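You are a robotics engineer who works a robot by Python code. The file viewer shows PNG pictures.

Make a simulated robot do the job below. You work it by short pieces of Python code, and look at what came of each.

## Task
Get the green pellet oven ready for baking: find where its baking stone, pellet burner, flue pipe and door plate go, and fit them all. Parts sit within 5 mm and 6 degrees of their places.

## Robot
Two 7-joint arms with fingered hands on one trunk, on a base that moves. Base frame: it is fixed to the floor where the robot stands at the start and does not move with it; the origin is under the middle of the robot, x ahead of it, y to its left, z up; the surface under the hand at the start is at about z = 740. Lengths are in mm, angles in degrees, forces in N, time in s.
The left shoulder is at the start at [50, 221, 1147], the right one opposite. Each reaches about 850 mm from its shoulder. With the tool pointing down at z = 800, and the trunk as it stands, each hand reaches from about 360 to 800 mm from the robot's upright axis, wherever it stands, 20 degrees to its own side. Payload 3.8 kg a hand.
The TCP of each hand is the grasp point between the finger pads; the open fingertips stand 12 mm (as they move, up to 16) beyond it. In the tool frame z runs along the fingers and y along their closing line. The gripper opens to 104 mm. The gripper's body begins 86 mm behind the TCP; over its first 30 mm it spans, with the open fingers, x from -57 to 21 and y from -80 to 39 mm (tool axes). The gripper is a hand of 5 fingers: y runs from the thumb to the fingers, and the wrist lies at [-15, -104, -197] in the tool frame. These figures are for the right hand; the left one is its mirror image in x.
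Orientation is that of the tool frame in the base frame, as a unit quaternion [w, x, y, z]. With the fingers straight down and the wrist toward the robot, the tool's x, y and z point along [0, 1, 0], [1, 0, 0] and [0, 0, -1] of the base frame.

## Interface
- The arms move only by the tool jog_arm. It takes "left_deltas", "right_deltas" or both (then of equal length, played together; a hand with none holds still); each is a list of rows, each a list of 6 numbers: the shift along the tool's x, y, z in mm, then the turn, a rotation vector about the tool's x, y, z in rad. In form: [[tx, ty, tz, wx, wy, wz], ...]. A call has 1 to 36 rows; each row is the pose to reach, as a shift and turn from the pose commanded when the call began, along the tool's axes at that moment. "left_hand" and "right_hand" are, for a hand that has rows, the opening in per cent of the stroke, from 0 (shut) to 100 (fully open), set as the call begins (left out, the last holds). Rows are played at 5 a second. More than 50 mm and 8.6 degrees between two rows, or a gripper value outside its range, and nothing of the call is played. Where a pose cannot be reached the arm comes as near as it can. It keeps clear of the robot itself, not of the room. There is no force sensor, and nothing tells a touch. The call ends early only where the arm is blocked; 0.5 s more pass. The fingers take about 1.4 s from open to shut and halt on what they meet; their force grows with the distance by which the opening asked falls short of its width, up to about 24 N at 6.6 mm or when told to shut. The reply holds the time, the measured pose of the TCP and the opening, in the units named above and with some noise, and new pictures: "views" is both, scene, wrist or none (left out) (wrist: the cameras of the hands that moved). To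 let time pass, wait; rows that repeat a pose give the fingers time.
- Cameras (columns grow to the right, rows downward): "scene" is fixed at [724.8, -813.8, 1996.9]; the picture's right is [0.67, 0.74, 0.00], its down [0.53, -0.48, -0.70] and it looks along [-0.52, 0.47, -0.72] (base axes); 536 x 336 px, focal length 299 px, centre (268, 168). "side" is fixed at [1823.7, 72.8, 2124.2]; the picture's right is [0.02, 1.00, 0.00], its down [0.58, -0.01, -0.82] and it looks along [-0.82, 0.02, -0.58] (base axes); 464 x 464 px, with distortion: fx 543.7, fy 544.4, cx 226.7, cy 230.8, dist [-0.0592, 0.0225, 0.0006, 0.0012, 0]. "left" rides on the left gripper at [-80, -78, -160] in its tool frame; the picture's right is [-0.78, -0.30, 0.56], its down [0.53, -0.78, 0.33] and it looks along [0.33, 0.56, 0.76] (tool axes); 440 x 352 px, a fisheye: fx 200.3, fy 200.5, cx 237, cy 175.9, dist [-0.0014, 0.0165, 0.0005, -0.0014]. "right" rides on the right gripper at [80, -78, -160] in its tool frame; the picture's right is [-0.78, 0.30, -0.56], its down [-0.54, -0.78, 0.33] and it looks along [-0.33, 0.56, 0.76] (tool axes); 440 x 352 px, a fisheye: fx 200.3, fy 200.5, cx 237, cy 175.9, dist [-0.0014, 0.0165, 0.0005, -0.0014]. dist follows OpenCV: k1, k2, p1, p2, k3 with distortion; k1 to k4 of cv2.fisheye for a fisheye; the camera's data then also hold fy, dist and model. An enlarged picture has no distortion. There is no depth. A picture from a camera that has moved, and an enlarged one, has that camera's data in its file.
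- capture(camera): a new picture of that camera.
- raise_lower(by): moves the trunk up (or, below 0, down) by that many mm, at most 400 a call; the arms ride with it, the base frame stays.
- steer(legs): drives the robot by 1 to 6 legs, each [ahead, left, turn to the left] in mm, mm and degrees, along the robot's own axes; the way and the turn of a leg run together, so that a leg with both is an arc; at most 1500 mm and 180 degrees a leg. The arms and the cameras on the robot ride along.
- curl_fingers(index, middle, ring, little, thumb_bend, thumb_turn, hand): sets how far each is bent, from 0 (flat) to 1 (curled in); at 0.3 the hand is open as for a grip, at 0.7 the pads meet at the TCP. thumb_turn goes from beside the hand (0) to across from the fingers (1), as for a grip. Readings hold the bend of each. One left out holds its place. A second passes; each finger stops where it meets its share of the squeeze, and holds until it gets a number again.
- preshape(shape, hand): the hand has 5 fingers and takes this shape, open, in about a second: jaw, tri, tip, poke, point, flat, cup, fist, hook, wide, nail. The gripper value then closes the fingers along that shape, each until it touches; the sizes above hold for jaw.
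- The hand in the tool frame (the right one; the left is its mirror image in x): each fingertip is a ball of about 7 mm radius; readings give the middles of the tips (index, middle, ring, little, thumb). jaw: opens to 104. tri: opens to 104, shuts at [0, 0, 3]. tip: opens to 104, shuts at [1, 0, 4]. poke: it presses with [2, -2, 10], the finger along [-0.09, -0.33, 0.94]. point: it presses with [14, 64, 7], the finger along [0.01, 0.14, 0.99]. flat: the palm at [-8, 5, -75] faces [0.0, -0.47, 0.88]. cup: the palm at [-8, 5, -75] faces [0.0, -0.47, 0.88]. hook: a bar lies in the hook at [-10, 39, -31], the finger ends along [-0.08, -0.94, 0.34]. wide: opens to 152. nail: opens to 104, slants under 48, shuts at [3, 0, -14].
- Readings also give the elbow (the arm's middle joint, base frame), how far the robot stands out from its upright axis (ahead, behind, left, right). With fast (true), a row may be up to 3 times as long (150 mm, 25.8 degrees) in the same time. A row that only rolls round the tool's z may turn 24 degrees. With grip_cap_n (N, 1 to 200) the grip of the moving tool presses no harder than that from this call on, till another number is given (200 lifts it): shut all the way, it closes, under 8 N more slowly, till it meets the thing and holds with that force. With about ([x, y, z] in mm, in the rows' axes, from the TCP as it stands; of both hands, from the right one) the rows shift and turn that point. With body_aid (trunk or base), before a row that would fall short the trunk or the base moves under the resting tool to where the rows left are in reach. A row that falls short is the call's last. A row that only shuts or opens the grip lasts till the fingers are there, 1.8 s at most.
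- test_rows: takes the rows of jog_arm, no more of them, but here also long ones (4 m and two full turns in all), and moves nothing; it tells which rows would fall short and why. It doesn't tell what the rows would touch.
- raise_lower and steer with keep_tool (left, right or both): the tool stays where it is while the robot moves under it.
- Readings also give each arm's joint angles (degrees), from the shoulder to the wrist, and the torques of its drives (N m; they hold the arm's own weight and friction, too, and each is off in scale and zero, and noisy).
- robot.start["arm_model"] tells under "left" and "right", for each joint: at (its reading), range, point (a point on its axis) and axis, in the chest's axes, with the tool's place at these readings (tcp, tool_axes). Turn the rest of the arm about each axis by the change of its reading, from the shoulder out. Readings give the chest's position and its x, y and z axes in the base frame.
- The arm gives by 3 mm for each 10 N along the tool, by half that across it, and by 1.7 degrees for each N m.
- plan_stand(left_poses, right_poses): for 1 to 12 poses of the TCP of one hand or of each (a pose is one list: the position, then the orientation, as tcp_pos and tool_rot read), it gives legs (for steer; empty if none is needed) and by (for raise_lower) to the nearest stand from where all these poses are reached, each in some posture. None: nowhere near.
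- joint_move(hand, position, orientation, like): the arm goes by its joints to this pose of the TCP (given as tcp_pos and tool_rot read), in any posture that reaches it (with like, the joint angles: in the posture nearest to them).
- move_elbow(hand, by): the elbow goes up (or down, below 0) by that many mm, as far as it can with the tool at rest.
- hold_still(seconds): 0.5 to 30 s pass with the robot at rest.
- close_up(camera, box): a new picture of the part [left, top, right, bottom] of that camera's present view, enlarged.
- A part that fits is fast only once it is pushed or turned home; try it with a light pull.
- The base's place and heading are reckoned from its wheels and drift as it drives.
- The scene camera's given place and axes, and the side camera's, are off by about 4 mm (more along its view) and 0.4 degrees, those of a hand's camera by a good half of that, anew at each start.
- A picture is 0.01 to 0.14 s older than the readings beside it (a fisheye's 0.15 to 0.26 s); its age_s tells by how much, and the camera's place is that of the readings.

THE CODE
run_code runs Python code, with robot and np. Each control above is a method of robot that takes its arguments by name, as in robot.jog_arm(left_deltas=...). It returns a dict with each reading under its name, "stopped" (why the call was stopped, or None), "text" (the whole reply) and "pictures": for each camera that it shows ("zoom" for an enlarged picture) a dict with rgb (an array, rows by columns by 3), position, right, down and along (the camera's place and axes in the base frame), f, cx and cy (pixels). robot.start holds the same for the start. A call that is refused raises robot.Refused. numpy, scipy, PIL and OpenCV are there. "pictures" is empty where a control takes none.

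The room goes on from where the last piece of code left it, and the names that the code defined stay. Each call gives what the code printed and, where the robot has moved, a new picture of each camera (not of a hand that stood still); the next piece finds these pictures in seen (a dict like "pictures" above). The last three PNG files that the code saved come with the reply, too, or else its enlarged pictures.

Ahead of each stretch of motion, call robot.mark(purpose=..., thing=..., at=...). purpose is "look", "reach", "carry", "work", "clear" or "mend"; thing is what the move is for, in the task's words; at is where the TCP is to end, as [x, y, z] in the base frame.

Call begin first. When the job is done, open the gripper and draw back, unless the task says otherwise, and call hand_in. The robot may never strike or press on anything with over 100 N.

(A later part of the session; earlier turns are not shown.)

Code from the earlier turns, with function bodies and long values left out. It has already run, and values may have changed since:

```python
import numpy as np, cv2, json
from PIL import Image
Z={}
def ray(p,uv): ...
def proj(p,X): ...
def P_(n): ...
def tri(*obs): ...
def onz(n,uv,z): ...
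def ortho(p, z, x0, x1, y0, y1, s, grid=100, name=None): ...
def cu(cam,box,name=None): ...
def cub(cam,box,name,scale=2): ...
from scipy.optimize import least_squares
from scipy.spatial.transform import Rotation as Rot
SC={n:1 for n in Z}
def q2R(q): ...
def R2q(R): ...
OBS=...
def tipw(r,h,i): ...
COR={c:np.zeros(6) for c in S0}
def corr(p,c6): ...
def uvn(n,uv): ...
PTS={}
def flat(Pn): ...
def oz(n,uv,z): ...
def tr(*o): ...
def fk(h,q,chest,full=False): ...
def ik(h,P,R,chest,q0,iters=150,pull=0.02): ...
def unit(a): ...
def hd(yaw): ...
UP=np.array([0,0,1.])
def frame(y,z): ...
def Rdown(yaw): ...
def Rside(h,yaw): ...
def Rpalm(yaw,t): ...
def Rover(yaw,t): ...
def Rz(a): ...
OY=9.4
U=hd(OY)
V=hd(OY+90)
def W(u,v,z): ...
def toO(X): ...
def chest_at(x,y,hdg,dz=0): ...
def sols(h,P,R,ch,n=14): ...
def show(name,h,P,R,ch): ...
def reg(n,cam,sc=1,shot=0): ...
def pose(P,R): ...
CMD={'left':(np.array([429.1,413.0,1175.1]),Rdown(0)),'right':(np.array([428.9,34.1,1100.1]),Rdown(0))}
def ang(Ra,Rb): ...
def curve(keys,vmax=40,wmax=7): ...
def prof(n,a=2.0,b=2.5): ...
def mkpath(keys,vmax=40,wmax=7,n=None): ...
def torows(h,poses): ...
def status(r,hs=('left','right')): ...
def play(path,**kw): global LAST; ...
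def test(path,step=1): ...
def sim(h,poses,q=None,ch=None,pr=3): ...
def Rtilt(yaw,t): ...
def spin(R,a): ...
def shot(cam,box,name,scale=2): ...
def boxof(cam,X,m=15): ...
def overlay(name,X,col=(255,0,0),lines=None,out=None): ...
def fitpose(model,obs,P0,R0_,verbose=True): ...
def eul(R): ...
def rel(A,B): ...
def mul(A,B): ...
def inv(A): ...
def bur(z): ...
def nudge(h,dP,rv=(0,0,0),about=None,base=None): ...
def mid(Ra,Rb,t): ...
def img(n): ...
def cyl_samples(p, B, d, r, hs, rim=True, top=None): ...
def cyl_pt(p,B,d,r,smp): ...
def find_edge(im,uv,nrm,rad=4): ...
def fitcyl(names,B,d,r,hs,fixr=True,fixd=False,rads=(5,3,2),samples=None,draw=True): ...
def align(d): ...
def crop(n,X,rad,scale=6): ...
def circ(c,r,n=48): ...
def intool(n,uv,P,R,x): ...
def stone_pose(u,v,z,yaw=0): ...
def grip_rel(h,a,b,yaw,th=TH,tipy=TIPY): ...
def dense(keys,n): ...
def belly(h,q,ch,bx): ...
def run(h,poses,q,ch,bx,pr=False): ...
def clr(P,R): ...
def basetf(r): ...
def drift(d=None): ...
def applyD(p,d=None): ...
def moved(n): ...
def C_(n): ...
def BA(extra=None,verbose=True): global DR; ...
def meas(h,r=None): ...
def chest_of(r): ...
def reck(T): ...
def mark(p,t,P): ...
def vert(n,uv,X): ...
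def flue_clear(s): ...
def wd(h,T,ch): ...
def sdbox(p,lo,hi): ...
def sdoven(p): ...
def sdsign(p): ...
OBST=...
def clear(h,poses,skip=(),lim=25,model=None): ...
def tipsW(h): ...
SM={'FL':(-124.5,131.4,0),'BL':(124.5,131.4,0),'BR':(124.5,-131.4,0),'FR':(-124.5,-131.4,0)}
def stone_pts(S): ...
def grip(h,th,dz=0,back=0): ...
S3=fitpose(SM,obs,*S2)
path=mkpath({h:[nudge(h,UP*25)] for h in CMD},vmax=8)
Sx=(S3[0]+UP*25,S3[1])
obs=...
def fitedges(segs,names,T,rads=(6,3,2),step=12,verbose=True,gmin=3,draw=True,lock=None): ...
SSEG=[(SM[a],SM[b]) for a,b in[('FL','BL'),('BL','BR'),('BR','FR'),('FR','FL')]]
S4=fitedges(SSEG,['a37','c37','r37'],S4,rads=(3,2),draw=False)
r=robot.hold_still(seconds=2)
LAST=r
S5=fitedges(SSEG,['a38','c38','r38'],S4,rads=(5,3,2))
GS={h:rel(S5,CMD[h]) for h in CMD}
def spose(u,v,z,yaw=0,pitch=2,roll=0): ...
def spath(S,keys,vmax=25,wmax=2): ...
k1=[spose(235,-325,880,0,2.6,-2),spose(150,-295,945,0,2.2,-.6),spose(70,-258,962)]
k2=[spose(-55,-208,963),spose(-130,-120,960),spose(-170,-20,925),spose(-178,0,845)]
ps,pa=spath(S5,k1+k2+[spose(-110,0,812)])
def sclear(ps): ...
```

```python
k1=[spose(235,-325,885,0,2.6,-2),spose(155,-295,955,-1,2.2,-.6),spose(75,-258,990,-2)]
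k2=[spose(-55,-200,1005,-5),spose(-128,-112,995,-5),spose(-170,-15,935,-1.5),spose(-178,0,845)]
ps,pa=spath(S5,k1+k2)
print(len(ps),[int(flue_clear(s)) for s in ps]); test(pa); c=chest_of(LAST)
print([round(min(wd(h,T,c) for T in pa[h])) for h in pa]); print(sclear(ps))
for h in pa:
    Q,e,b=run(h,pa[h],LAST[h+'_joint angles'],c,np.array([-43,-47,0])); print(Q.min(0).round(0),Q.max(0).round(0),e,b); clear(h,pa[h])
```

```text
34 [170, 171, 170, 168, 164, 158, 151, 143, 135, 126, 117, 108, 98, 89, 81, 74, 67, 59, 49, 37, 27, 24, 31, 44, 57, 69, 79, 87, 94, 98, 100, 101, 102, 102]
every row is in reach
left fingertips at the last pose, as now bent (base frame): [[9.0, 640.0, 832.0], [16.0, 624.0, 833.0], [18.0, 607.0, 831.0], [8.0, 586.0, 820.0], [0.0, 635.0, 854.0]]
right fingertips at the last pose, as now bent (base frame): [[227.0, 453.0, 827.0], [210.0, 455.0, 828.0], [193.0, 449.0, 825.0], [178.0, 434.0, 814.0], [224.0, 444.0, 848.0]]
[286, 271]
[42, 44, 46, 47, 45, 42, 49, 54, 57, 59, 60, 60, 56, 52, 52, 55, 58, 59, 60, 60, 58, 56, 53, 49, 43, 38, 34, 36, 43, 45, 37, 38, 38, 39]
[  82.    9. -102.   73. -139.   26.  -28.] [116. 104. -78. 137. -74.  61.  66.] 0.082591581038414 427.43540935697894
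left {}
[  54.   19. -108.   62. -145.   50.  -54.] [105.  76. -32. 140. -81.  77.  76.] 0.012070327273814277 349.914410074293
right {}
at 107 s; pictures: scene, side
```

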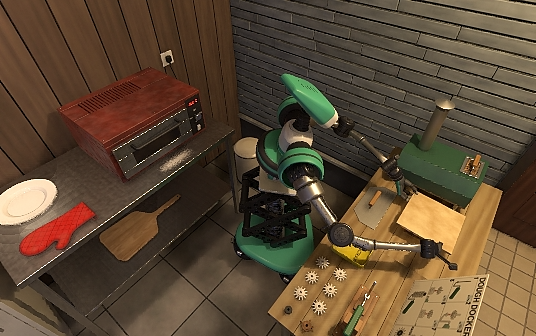

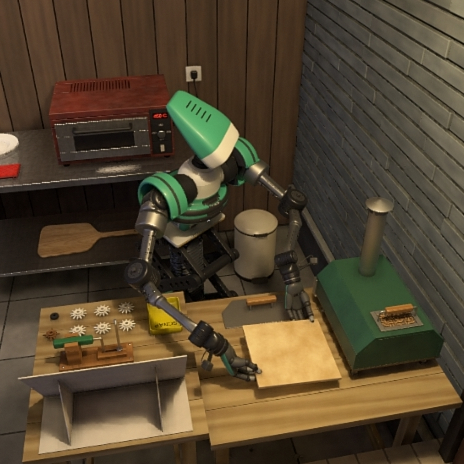

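```python
ps,pa=spath(S5,k1)
r=play(pa); Sc=ps[-1]
SH=39
def sshots(S,tag,cams=('side','scene','right')):
    ns=[]
    for cam in cams:
        n={'side':'a','scene':'c','right':'r','left':'l'}[cam]+tag
        box=boxof(cam,stone_pts(S),10) if cam in('side','scene') else [150,110,320,290]
        shot(cam,box,n); ns.append(n)
    return ns
ns=sshots(Sc,'39')
S6=fitedges(SSEG,ns,Sc,rads=(12,6,3,2)); print(toO(Sc[0]),eul(Rz(-OY)@Sc[1]))
for h in CMD: print(h,[(S6[1].T@(t-S6[0])).round(1) for t in tipsW(h)])
```

```text
t 111.1 stopped None base [-43.7, -46.9, 47.4] chest [-17.6, -17.1, 1088.3]
left [ 314.32  422.9  1014.9 ] err [0.46 0.43 1.43] 0.33 open 8.8 q [89.8, 47.1, -65.7, 122.4, -124.9, 74.6, 44.3] elbow [-157.2, 450.6, 1043.4]
   bend [0.46, 0.47, 0.47, 0.39, 0.82, 1.0] tips [[-6.4, 37.2, 4.8], [11.5, 36.4, 4.7], [28.2, 37.1, 1.6], [43.8, 48.5, -15.6], [-5.9, 16.7, -7.1]] tq [16.37, -0.76, 11.94, 1.27, -1.56, -2.04, 0.07]
right [ 513.66  229.05 1005.  ] err [-2.49 -1.16  0.44] 0.25 open 8.7 q [52.3, 73.0, -26.4, 120.0, -94.9, 59.8, 0.1] elbow [430.1, -263.1, 1021.8]
   bend [0.49, 0.49, 0.49, 0.41, 0.83, 1.0] tips [[6.0, 32.7, 5.2], [-9.9, 33.8, 7.2], [-26.4, 34.8, -0.2], [-42.1, 47.1, -14.9], [3.9, 12.5, -7.1]] tq [13.65, 6.72, 16.01, 2.52, 0.46, -2.87, -0.31]
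n 232 med 0.3 [  75.95 -257.78  990.58] yaw,pitch,roll [-2.2   2.69 -0.37]
[  75. -258.  990.] [-2.  2.  0.]
left [array([-103.2,  113.9,  -16.9]), array([-99.3,  96.4, -16.9]), array([-98.7,  79.5, -18.2]), array([-112.7,   60.8,  -29.4]), array([-113.4,  110.1,    4.1])]
right [array([  77.7, -110.1,  -15.6]), array([  62.6, -105. ,  -17.6]), array([  45. , -108.9,  -19. ]), array([  27. , -120.8,  -31.3]), array([  72.3, -120.5,    5.1])]
at 111 s; pictures: scene, right, left, side, a39.png, c39.png, r39.png
```

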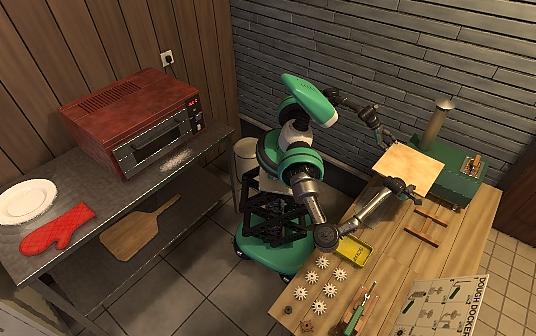

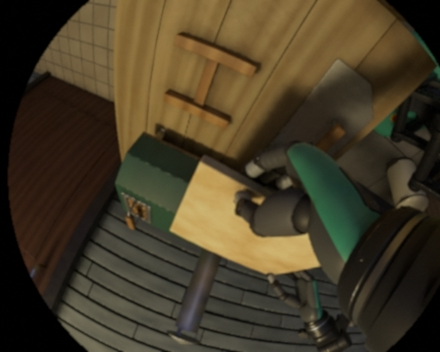

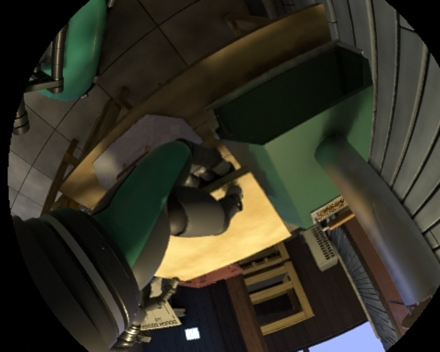

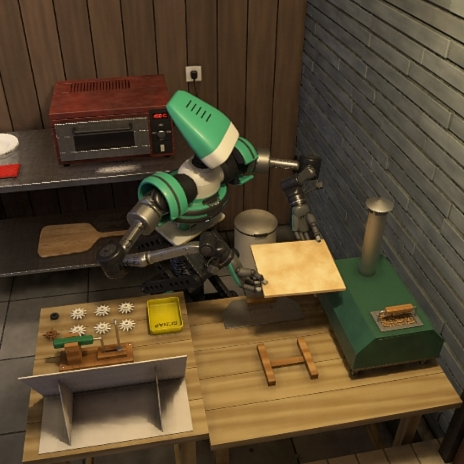

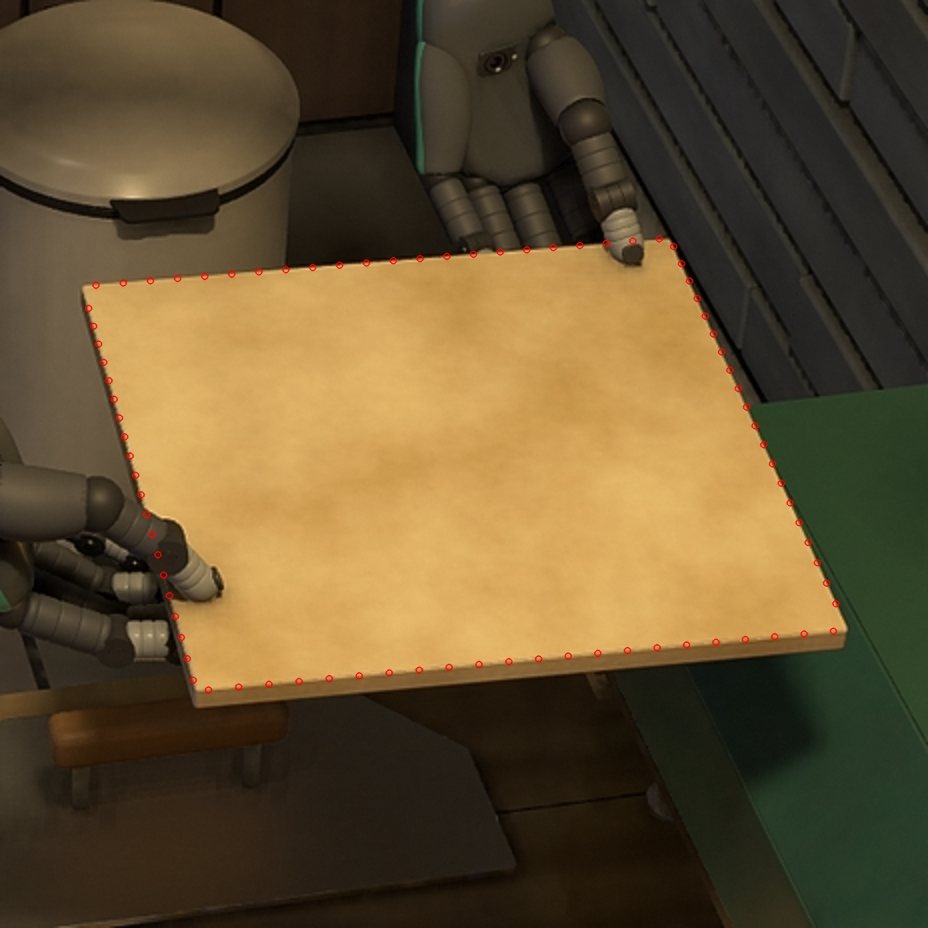

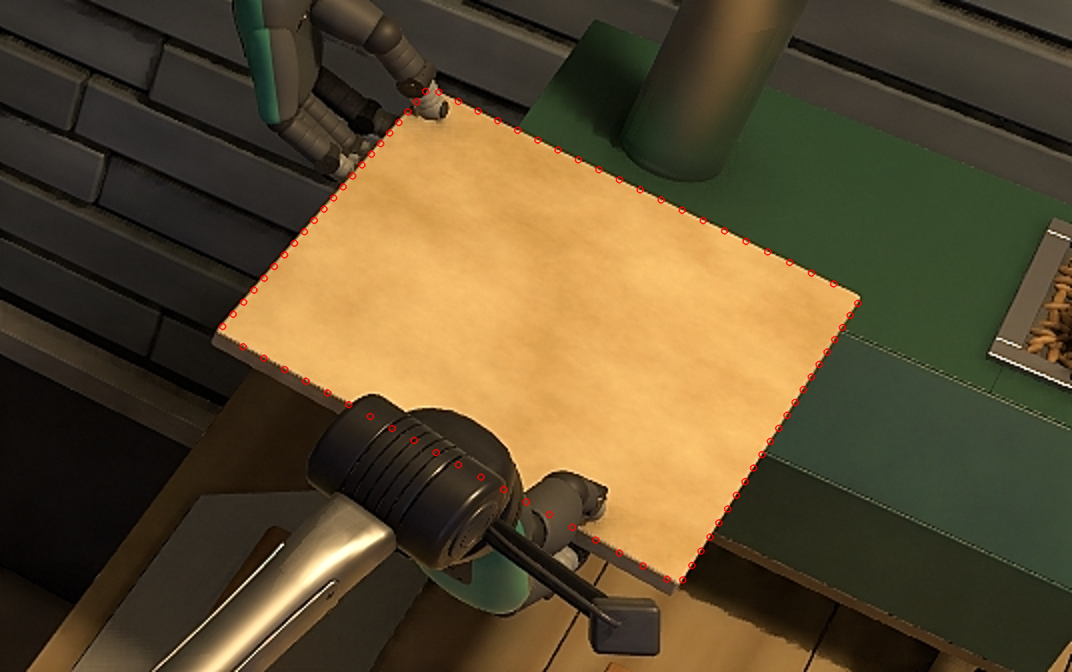

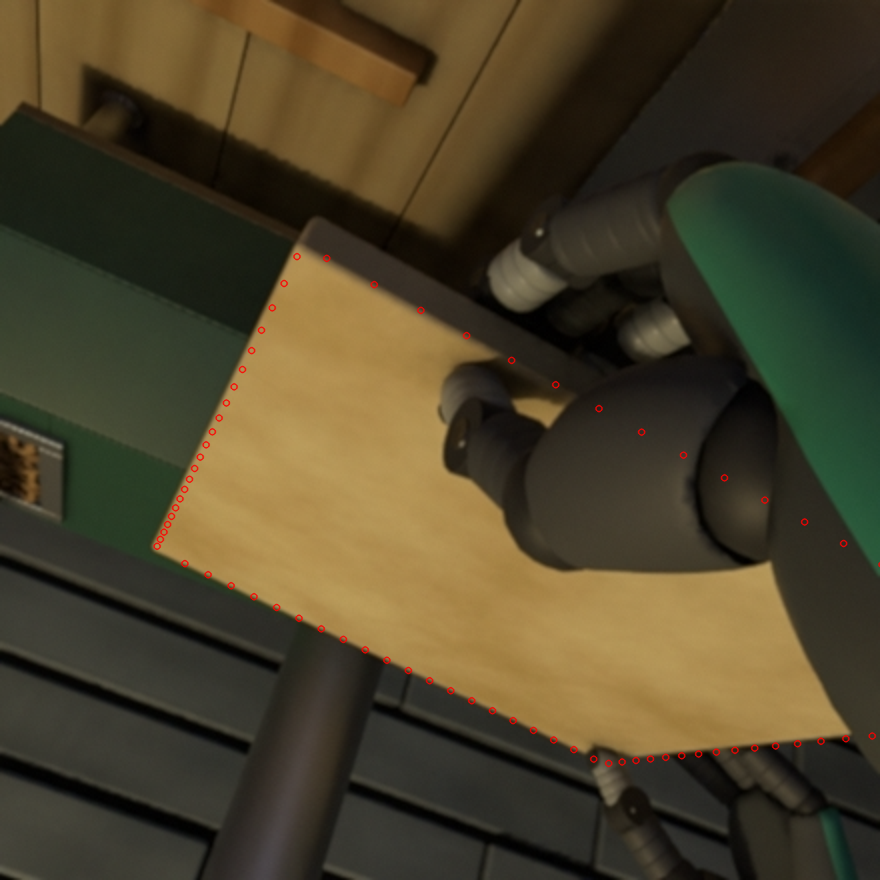

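```python
shot('left',[200,30,390,160],'l39')
def bright(n,g=0.55,out=None):
    im=np.asarray(Z[n]['rgb']).astype(float)/255; im=np.clip(im**g*255,0,255).astype(np.uint8)
    Image.fromarray(im).resize((im.shape[1]*SC[n],im.shape[0]*SC[n]),Image.BICUBIC).save((out or n)+'.png')
bright('l39')
ln=unit([1,-1.2,0])
GS['left']=(GS['left'][0]+1.0*ln,GS['left'][1]); GS['right']=(GS['right'][0]-1.0*ln,GS['right'][1])
ps,pa=spath(Sc,k2); test(pa); print([int(flue_clear(s)) for s in ps])
r=play(pa); Sc=ps[-1]
SH=40
shot('left',[170,130,330,310],'l40'); bright('l40')
shot('right',[110,120,290,310],'r40'); bright('r40')
```

```text
every row is in reach
left fingertips at the last pose, as now bent (base frame): [[10.0, 639.0, 832.0], [16.0, 623.0, 831.0], [19.0, 606.0, 831.0], [9.0, 585.0, 820.0], [1.0, 634.0, 853.0]]
right fingertips at the last pose, as now bent (base frame): [[227.0, 453.0, 827.0], [210.0, 456.0, 827.0], [192.0, 449.0, 825.0], [177.0, 435.0, 814.0], [223.0, 444.0, 848.0]]
[94, 92, 87, 79, 71, 61, 50, 38, 27, 24, 30, 43, 56, 68, 78, 87, 94, 98, 100, 101, 102, 102]
t 116.1 stopped None base [-43.7, -46.9, 47.4] chest [-17.6, -14.8, 1085.6]
left [ 18.25 630.8  868.7 ] err [-1.5  -0.16  0.25] 0.25 open 9.1 q [70.3, 102.7, -76.3, 113.9, -72.5, 24.5, -28.0] elbow [-386.3, 335.2, 1100.7]
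   bend [0.46, 0.47, 0.47, 0.39, 0.82, 1.0] tips [[-6.8, 37.9, 4.3], [10.6, 37.2, 5.8], [28.2, 37.1, 1.6], [43.8, 48.5, -15.6], [-5.8, 16.9, -6.6]] tq [8.95, 7.39, 12.68, 1.63, 0.74, -2.44, 0.03]
right [226.61 447.54 860.  ] err [-0.51  0.36  0.41] 0.1 open 9.0 q [65.7, 18.2, -71.5, 108.6, -154.8, 66.6, 42.3] elbow [375.4, -8.6, 912.5]
   bend [0.49, 0.49, 0.49, 0.41, 0.83, 1.0] tips [[7.3, 33.6, 4.9], [-9.9, 33.8, 7.2], [-26.4, 34.8, -0.2], [-42.1, 47.1, -14.9], [3.9, 12.5, -7.1]] tq [16.94, -2.85, 14.24, 9.39, -1.29, -2.32, -0.26]
at 116 s; pictures: scene, right, left, side, l39.png, l40.png, r40.png
```

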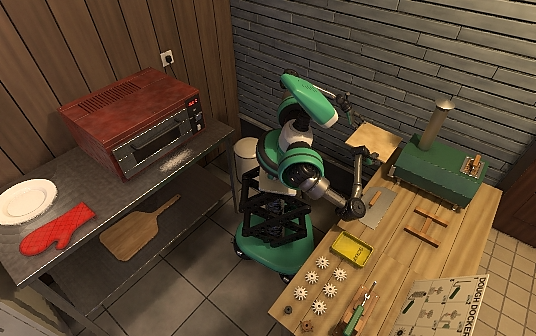

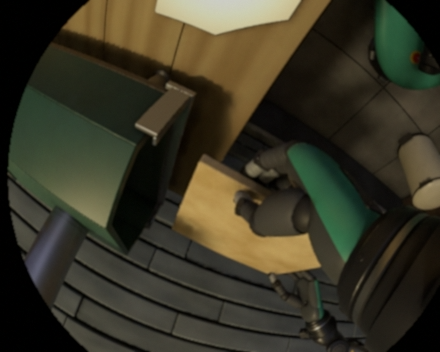

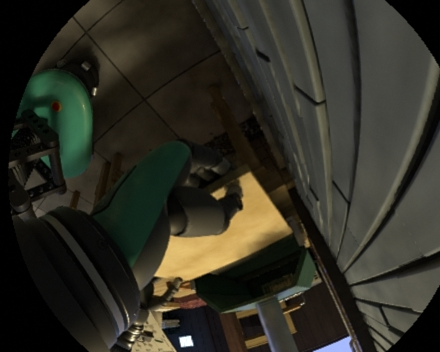

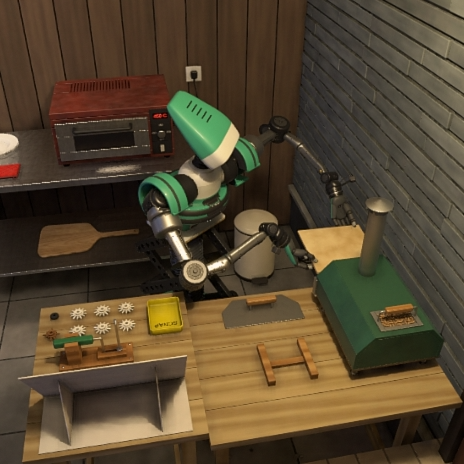

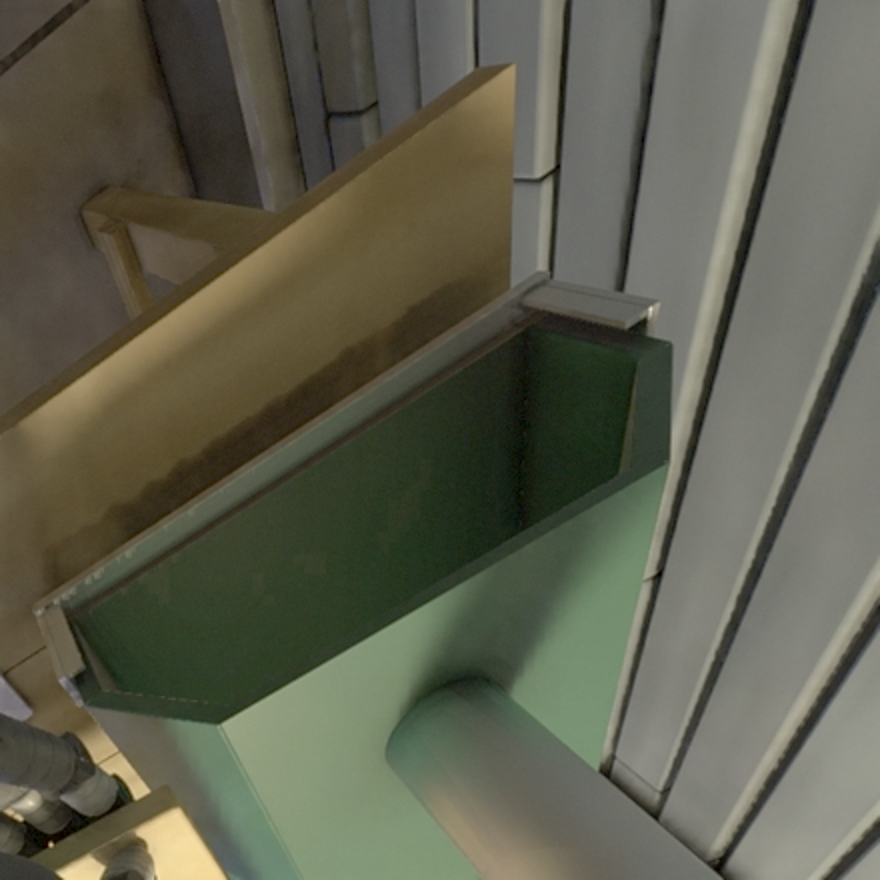

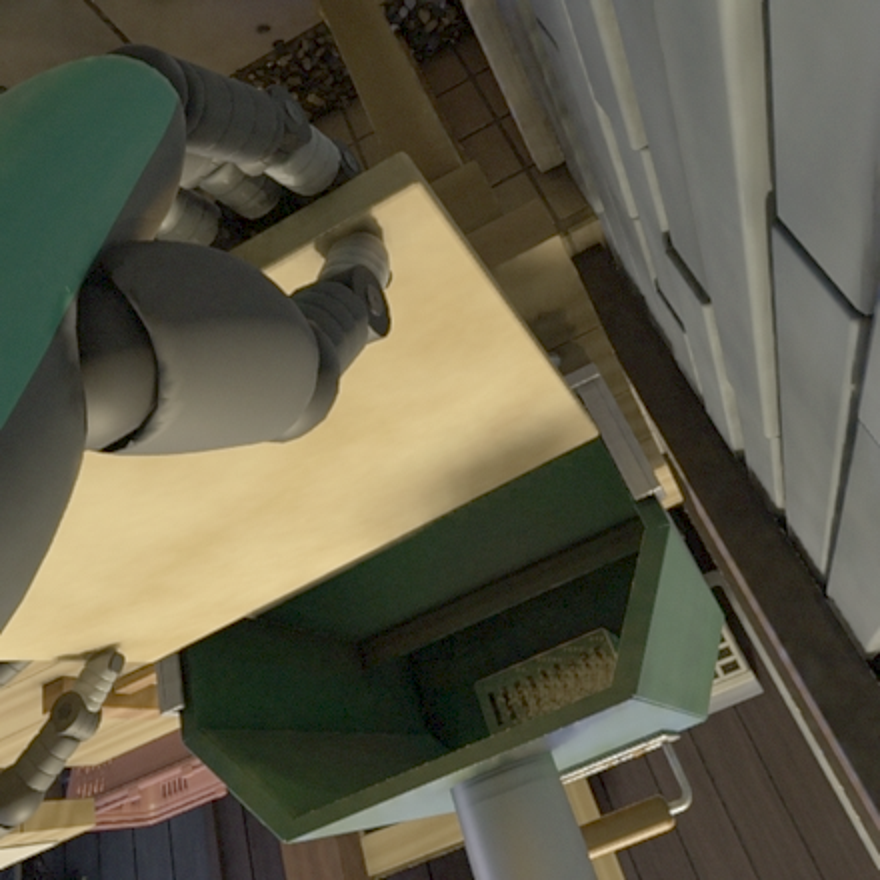

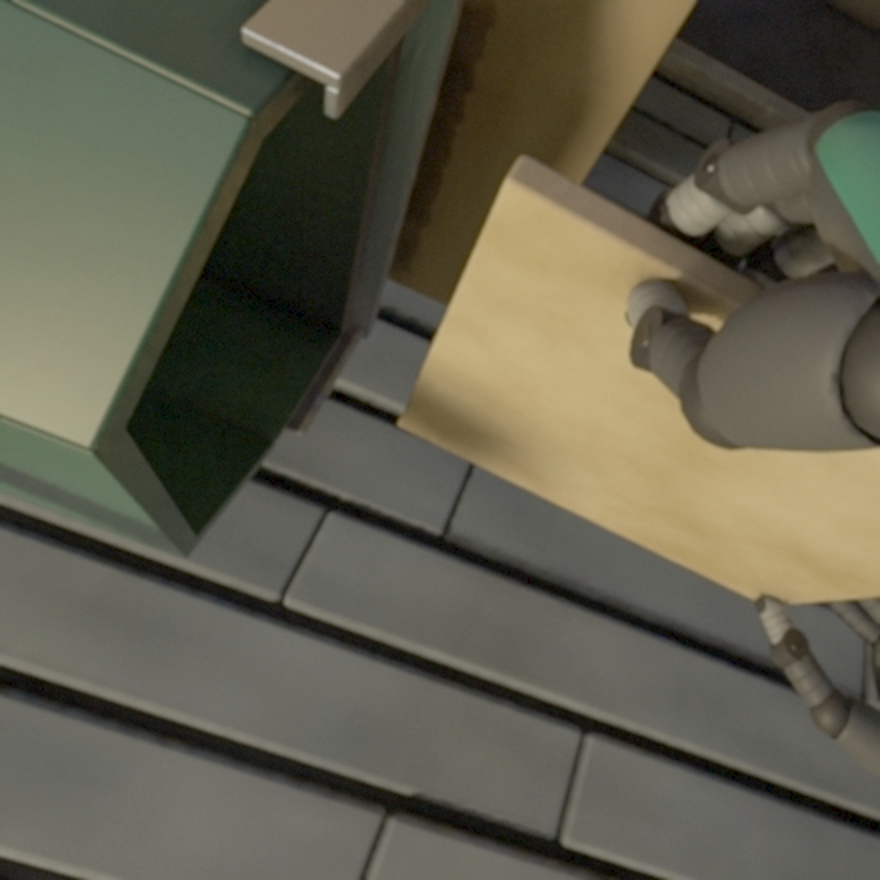

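```python
shot('right',[120,70,210,160],'r41'); bright('r41',.6)
shot('left',[250,225,325,300],'l41'); bright('l41',.45)
shot('right',[105,185,185,265],'r42'); bright('r42',.5)
```

```text
at 116 s; pictures: r41.png, l41.png, r42.png
```

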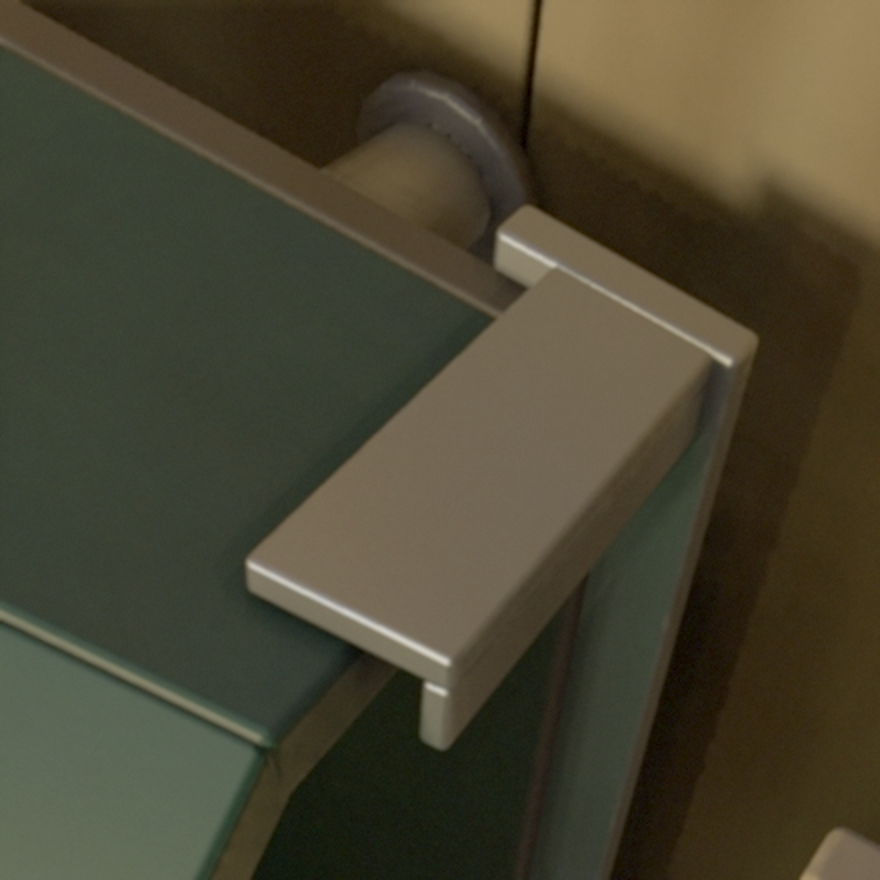

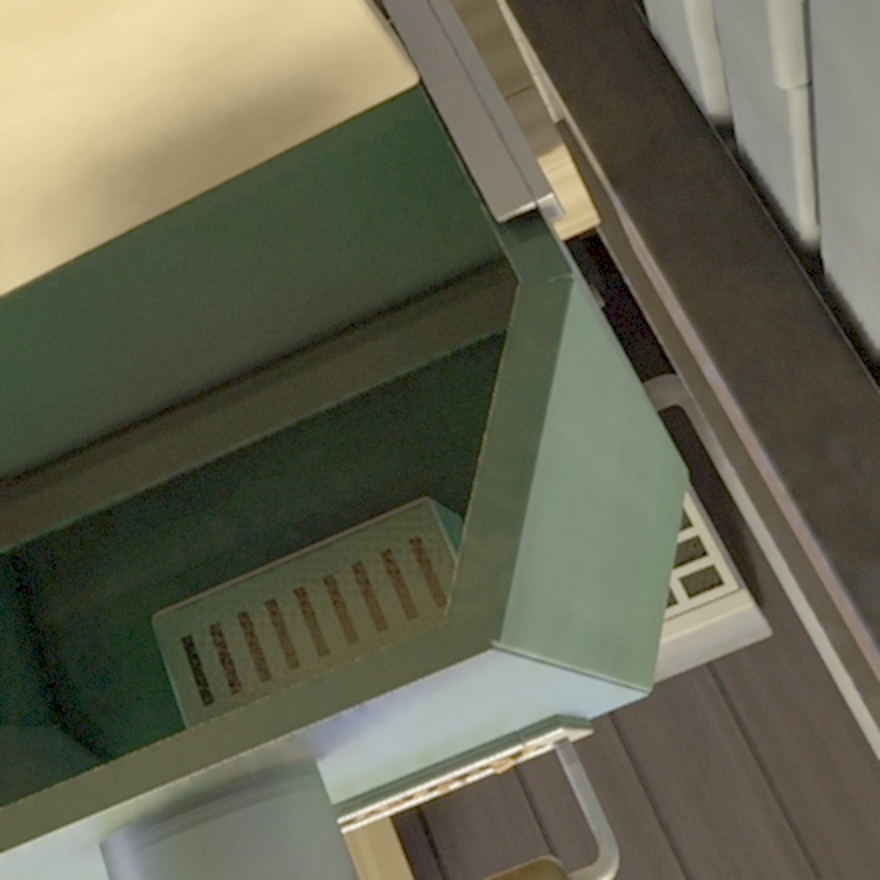

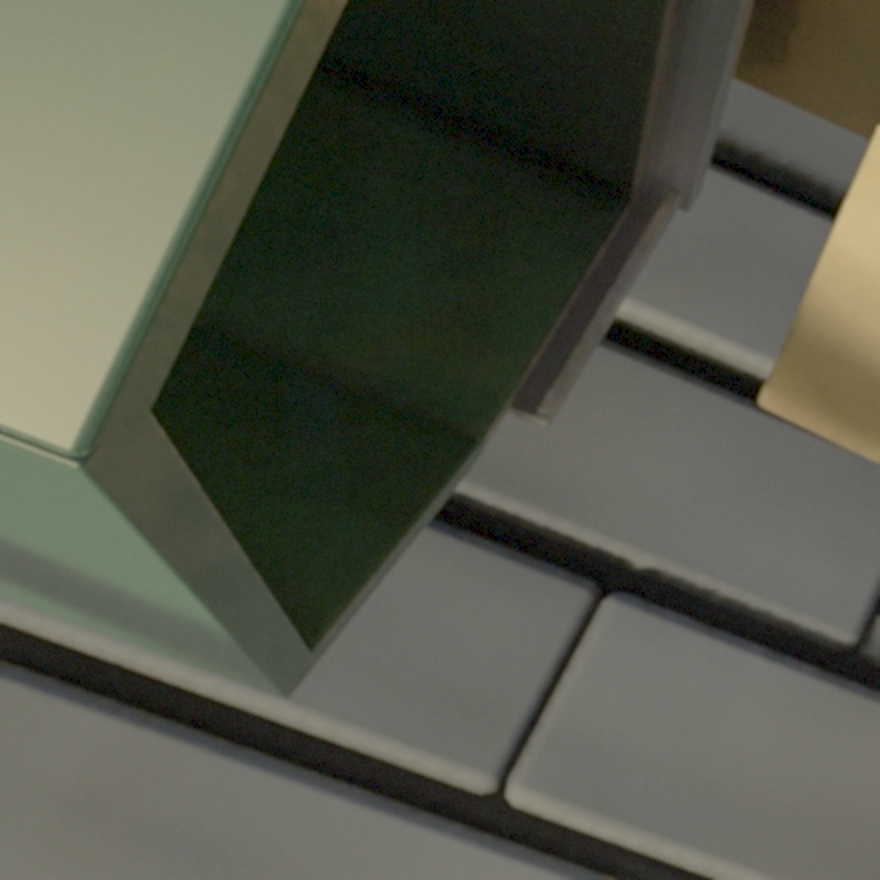

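```python
shot('left',[180,255,255,325],'l42'); bright('l42',.45)
shot('side',[290,215,375,300],'a40')
shot('scene',[340,112,415,185],'c40')
S7=fitedges(SSEG,['a40','c40','r40','l40'],Sc,rads=(12,6,3,2),draw=False); print(toO(Sc[0]),eul(Rz(-OY)@Sc[1]))
for n in('a40','c40'): overlay(n,stone_pts(S7))
for h in CMD: print(h,[(S7[1].T@(t-S7[0])).round(1) for t in tipsW(h)])
```

```text
n 243 med 0.34 [-176.62    4.79  843.8 ] yaw,pitch,roll [ 0.96  3.46 -1.39]
[-178.    0.  845.] [0. 2. 0.]
left [array([-103. ,  111. ,  -16.4]), array([-98.1,  94.3, -16.8]), array([-98.6,  76.2, -17.7]), array([-112.8,   58.1,  -29.4]), array([-112.6,  106.7,    4.8])]
right [array([  77.9, -114.5,  -15.7]), array([  61.7, -108.4,  -17. ]), array([  44. , -111.9,  -18.7]), array([  26. , -123.2,  -31.5]), array([  70.8, -124.5,    5.5])]
at 116 s; pictures: l42.png, a40.png, c40.png
```

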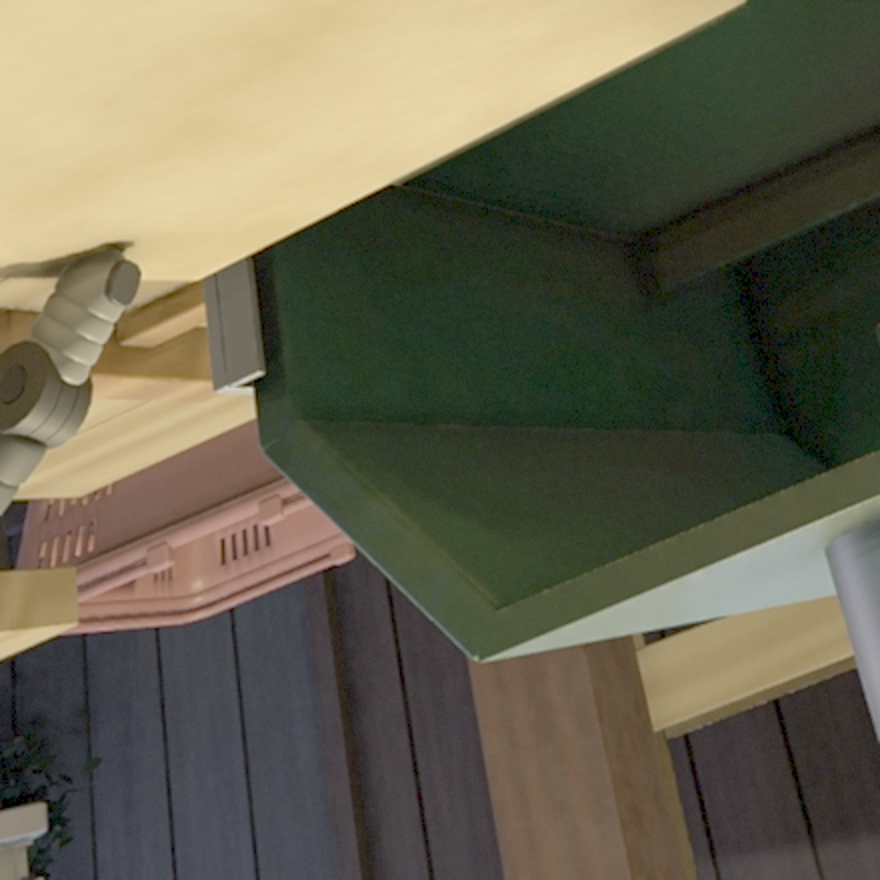

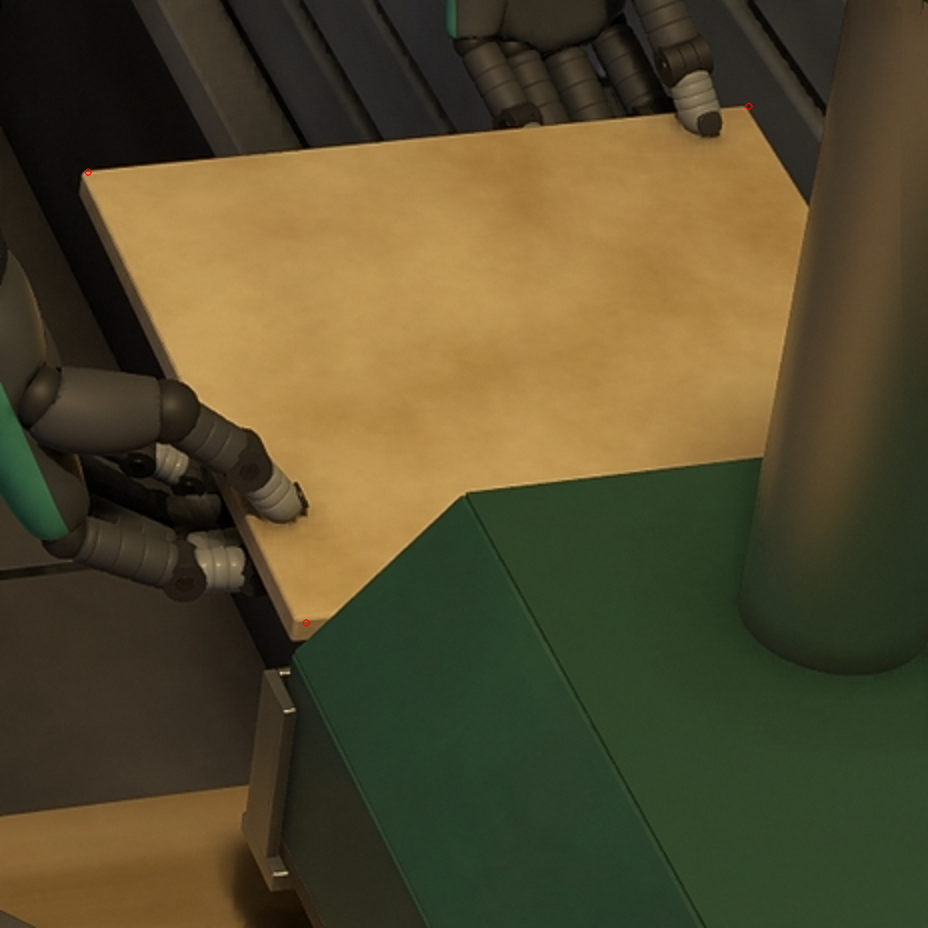

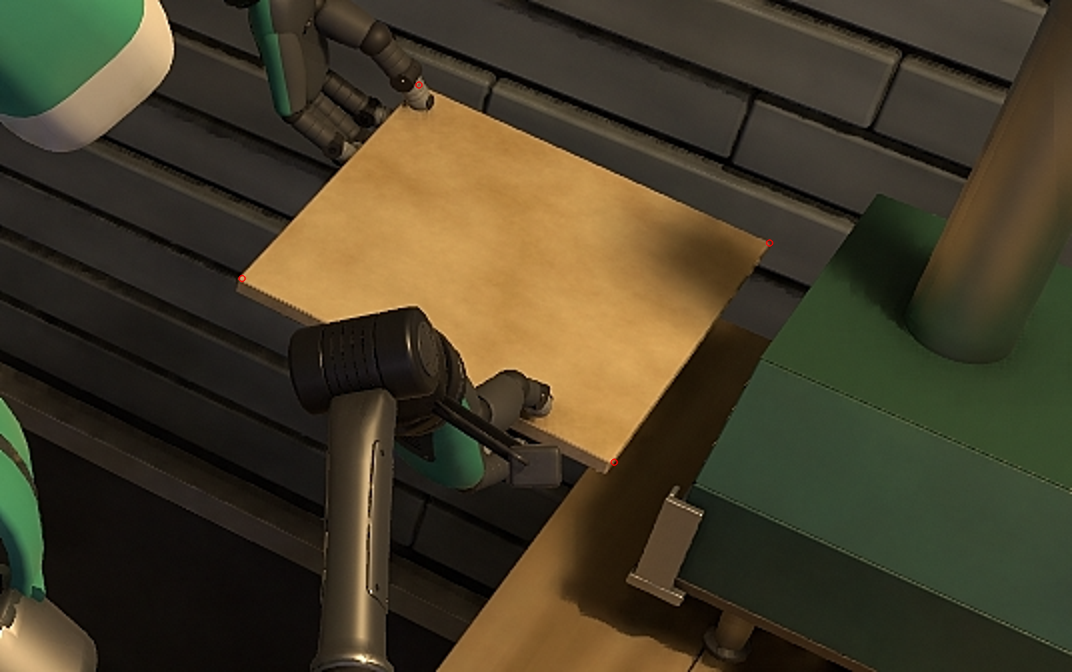

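```python
for k,o in {'top FR':[('l39',(220,724)),('l42',(476,661)),('r42',(82,460)),('c40',(761,357)),('a40',(466,492))],'top FL':[('l39',(668,461)),('l41',(497,645)),('r42',(289,697)),('c40',(879,194))],'shoulder FR':[('r41',(270,747)),('l42',(266,448)),('c40',(691,485)),('a40',(294,656))]}.items(): OBS[k]+=o
OBS.update({'shoulder FL':[('l39',(671,342)),('l41',(572,277))],
'Rguide out':[('r41',(452,665)),('l25',(298,410)),('c40',(668,496)),('l30',(475,358))],
'Rlip front':[('r41',(443,750)),('l25',(375,336)),('l30',(514,329)),('l42',(265,373))],
'Rlip back':[('r41',(421,738)),('l25',(382,347)),('l30',(519,336))],
'Llip front':[('l41',(499,221)),('l39',(626,327)),('r42',(538,414))],
'sill R':[('r41',(733,365)),('c40',(629,577)),('l39',(35,610))],
'sill L':[('l39',(543,272)),('r42',(686,210))],
'floor L':[('l39',(526,330)),('r42',(625,203))],
'inner top R':[('l42',(499,608)),('r42',(153,410))],
'inner top L':[('l41',(446,621)),('r42',(311,651)),('l39',(622,476))]})
BA(flat,False); print(COR)
for k in list(OBS)[-10:]+['top FR','top FL','shoulder FR']: print(k,toO(PTS[k]))
def onplane(n,uv,ax,val):
    o,d=ray(C_(n),uvn(n,uv)); o=toO(o); d=np.array([d@U,d@V,d[2]]); return o+d*(val-o[ax])/d[ax]
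print('floor R',onplane('l39',(88,617),0,0),'floor edge r41',onplane('r41',(545,680),0,0),onplane('r41',(562,680),0,0))
print('inner shoulder R',onplane('l42',(302,421),0,0),onplane('r41',(290,795),0,0),'L',onplane('l41',(519,283),0,0),onplane('l39',(637,362),0,0))
for z in(798,800,802): print('stop',onplane('l42',(632,243),2,z),onplane('l41',(505,258),2,z),onplane('l41',(0,483),2,z))
obs=[('FR','a40',(85,173)),('FL','a40',(748,107)),('BR','a40',(294,623)),('FR','c40',(240,279)),('BL','c40',(768,243)),('BR','c40',(609,460)),('FL','l40',(423,181)),('BL','l41',(420,82)),('BR','l42',(200,281)),('BR','r40',(508,174)),('BL','r42',(757,403))]
S7=fitpose(SM,obs,*Sc); print(toO(S7[0]),eul(Rz(-OY)@S7[1]))
for h in CMD: print(h,[(S7[1].T@(t-S7[0])).round(1) for t in tipsW(h)])
```

```text
res bottom BR a4 2.2
  res bottom BR c5 1.7
  res top FL a 1.6
  res top FL l41 1.4
  res shoulder FR c4 1.4
  res shoulder FR c40 1.5
  res stone FL r24 1.7
  res door BR c2 1.3
  res burner FR c1 1.5
  res Rguide out c40 2.0
  res inner top L r42 1.5
  res inner top L l39 1.7
drift [ 0.89 -0.8  -0.62]
{'scene': array([-1.75,  0.5 ,  2.97,  0.18, -0.3 ,  0.29]), 'right': array([-3.83,  0.92, -4.67, -0.09, -0.13,  0.25]), 'left': array([ 1.77,  0.64, -0.  ,  0.18,  0.03,  0.1 ]), 'side': array([ 1.24, -0.56,  1.27, -0.08,  0.01, -0.03])}
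shoulder FL [ -0.21 145.41 869.96]
Rguide out [ -10.45 -151.66  854.51]
Rlip front [ -10.08 -137.9   854.33]
Rlip back [  -8.04 -138.11  854.17]
Llip front [ -8.   136.94 854.83]
sill R [ -12.72 -150.8   786.33]
sill L [-13.06 149.99 788.22]
floor L [  0.24 133.14 799.98]
inner top R [ -0.49 -86.95 921.41]
inner top L [  1.04  84.92 921.45]
top FR [ -0.38 -95.   929.28]
top FL [  0.36  95.38 929.01]
shoulder FR [  -0.11 -146.82  868.83]
floor R [   0.   -126.78  801.43] floor edge r41 [  0.   -90.07 799.89] [  0.   -82.86 792.38]
inner shoulder R [   0.   -131.65  867.1 ] [   0.   -135.31  866.48] L [  0.   135.15 866.38] [  0.   131.57 868.67]
stop [ 263.87 -135.49  798.  ] [260.54 127.29 798.  ] [256.37 -88.2  798.  ]
stop [ 255.46 -132.12  800.  ] [252.17 127.53 800.  ] [248.04 -85.39 800.  ]
stop [ 247.05 -128.75  802.  ] [243.79 127.78 802.  ] [239.72 -82.59 802.  ]
res [0.42 0.37 2.14 0.7  0.77 2.13 0.65 0.73 2.04 1.64 0.63]
[-176.45    4.45  843.24] [ 0.58  3.3  -1.24]
left [array([-105.5,  110. ,  -16. ]), array([-100.4,   93.3,  -16.4]), array([-100.9,   75.3,  -17.2]), array([-115. ,   57. ,  -28.8]), array([-115. ,  105.7,    5.2])]
right [array([  77.1, -114.1,  -15.1]), array([  60.9, -108.1,  -16.4]), array([  43.2, -111.8,  -18. ]), array([  25.3, -123.3,  -30.7]), array([  70.1, -124.1,    6.2])]
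at 116 s; pictures: none, as the robot has not moved
```

```python
for h,o in[('right',[('a40',(281,499)),('c40',(541,403))]),('left',[('a40',(700,112)),('c40',(423,100))])]:
    print(h,toO(tr(*o)[0]),toO(tipsW(h)[4]),[((proj(C_(n),tipsW(h)[4])+.5)*2-.5).round(0) for n,_ in o])
for sub in (obs[:6],obs[6:]):
    T=fitpose(SM,sub,*Sc); print(toO(T[0]),eul(Rz(-OY)@T[1]))
print(toO(tr(('a40',(85,173)),('c40',(240,279)))[0]),toO(tr(('a40',(294,623)),('c40',(609,460)))[0]),toO(tr(('l42',(200,281)),('r40',(508,174)))[0]),toO(tr(('l41',(420,82)),('r42',(757,403)))[0]))
for h in CMD: print(h,toO(meas(h)[0]),toO(CMD[h][0]))
for n in ['l41','r41','r42','l42']: print(n,toO(C_(n)['position']))
```

```text
right [-101.92 -116.77  851.33] [-104.67 -118.76  848.02] [array([[273., 501.]]), array([[534., 407.]])]
left [-288.36  107.86  857.8 ] [-292.17  109.12  852.81] [array([[697., 118.]]), array([[417., 102.]])]
res [0.44 0.05 1.68 1.31 0.64 1.66]
[-176.67    3.84  843.67] [ 0.48  3.09 -1.2 ]
res [0.18 0.16 1.52 1.59 0.2 ]
[-175.59    4.89  842.8 ] [ 0.62  3.34 -1.21]
[-298.25 -128.81  853.86] [ -51.47 -126.93  839.9 ] [ -49.48 -125.53  838.38] [-53.07 137.73 832.8 ]
left [-282.77  104.45  868.7 ] [-279.76  104.96  868.45]
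right [-106.92 -110.2   860.  ] [-105.2  -110.23  859.59]
l41 [-443.94  147.95  966.25]
r41 [ -55.49 -278.26  953.23]
r42 [ -55.49 -278.26  953.23]
l42 [-443.94  147.95  966.25]
at 116 s; pictures: none, as the robot has not moved
```

```python
S7=spose(-176.1,4.4,843.2,0.55,3.2,-1.2)
GS={h:rel(S7,CMD[h]) for h in CMD}
ps,pa=spath(S7,[spose(-144,-0.5,818.5,0,2,0)],vmax=10,wmax=1); test(pa)
r=play(pa); Sc=ps[-1]
SH=43
shot('left',[255,205,325,275],'l43'); bright('l43',.6)
shot('right',[160,110,235,185],'r43'); bright('r43',.6)
shot('left',[165,245,235,315],'l44'); bright('l44',.6)
shot('right',[140,185,210,255],'r44'); bright('r44',.6)
shot('side',[290,215,375,300],'a43')
shot('scene',[340,112,415,185],'c43')
bright('l43',.6);bright('r43',.6);bright('r44',.6)
```

```text
every row is in reach
left fingertips at the last pose, as now bent (base frame): [[43.0, 642.0, 807.0], [51.0, 626.0, 807.0], [52.0, 608.0, 806.0], [42.0, 588.0, 794.0], [33.0, 636.0, 829.0]]
right fingertips at the last pose, as now bent (base frame): [[258.0, 453.0, 800.0], [241.0, 456.0, 801.0], [224.0, 450.0, 799.0], [209.0, 436.0, 787.0], [254.0, 443.0, 823.0]]
t 117.9 stopped None base [-43.7, -46.9, 47.4] chest [-17.5, -14.8, 1085.6]
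left [ 51.08 631.1  844.5 ] err [-1.57 -0.91  0.78] 0.5 open 9.1 q [67.5, 96.1, -76.0, 111.5, -81.6, 20.7, -21.0] elbow [-371.5, 358.2, 1080.5]
   bend [0.46, 0.47, 0.47, 0.39, 0.82, 1.0] tips [[-6.8, 37.9, 4.3], [10.6, 37.2, 5.8], [28.2, 37.1, 1.6], [43.8, 48.5, -15.6], [-5.8, 16.9, -6.6]] tq [10.21, 6.08, 12.29, 2.78, 0.57, -2.55, 0.07]
right [255.81 446.79 834.2 ] err [-2.42  0.52  0.27] 0.35 open 9.0 q [63.3, 21.8, -71.8, 106.8, -157.2, 60.7, 41.2] elbow [383.4, -30.1, 904.5]
   bend [0.49, 0.49, 0.49, 0.41, 0.83, 1.0] tips [[7.3, 33.6, 4.9], [-9.9, 33.8, 7.2], [-26.4, 34.8, -0.2], [-42.1, 47.1, -14.9], [3.9, 12.5, -7.1]] tq [16.17, -2.36, 13.49, 10.52, -1.37, -2.72, -0.28]
at 118 s; pictures: scene, right, left, side, l43.png, r43.png, r44.png
```

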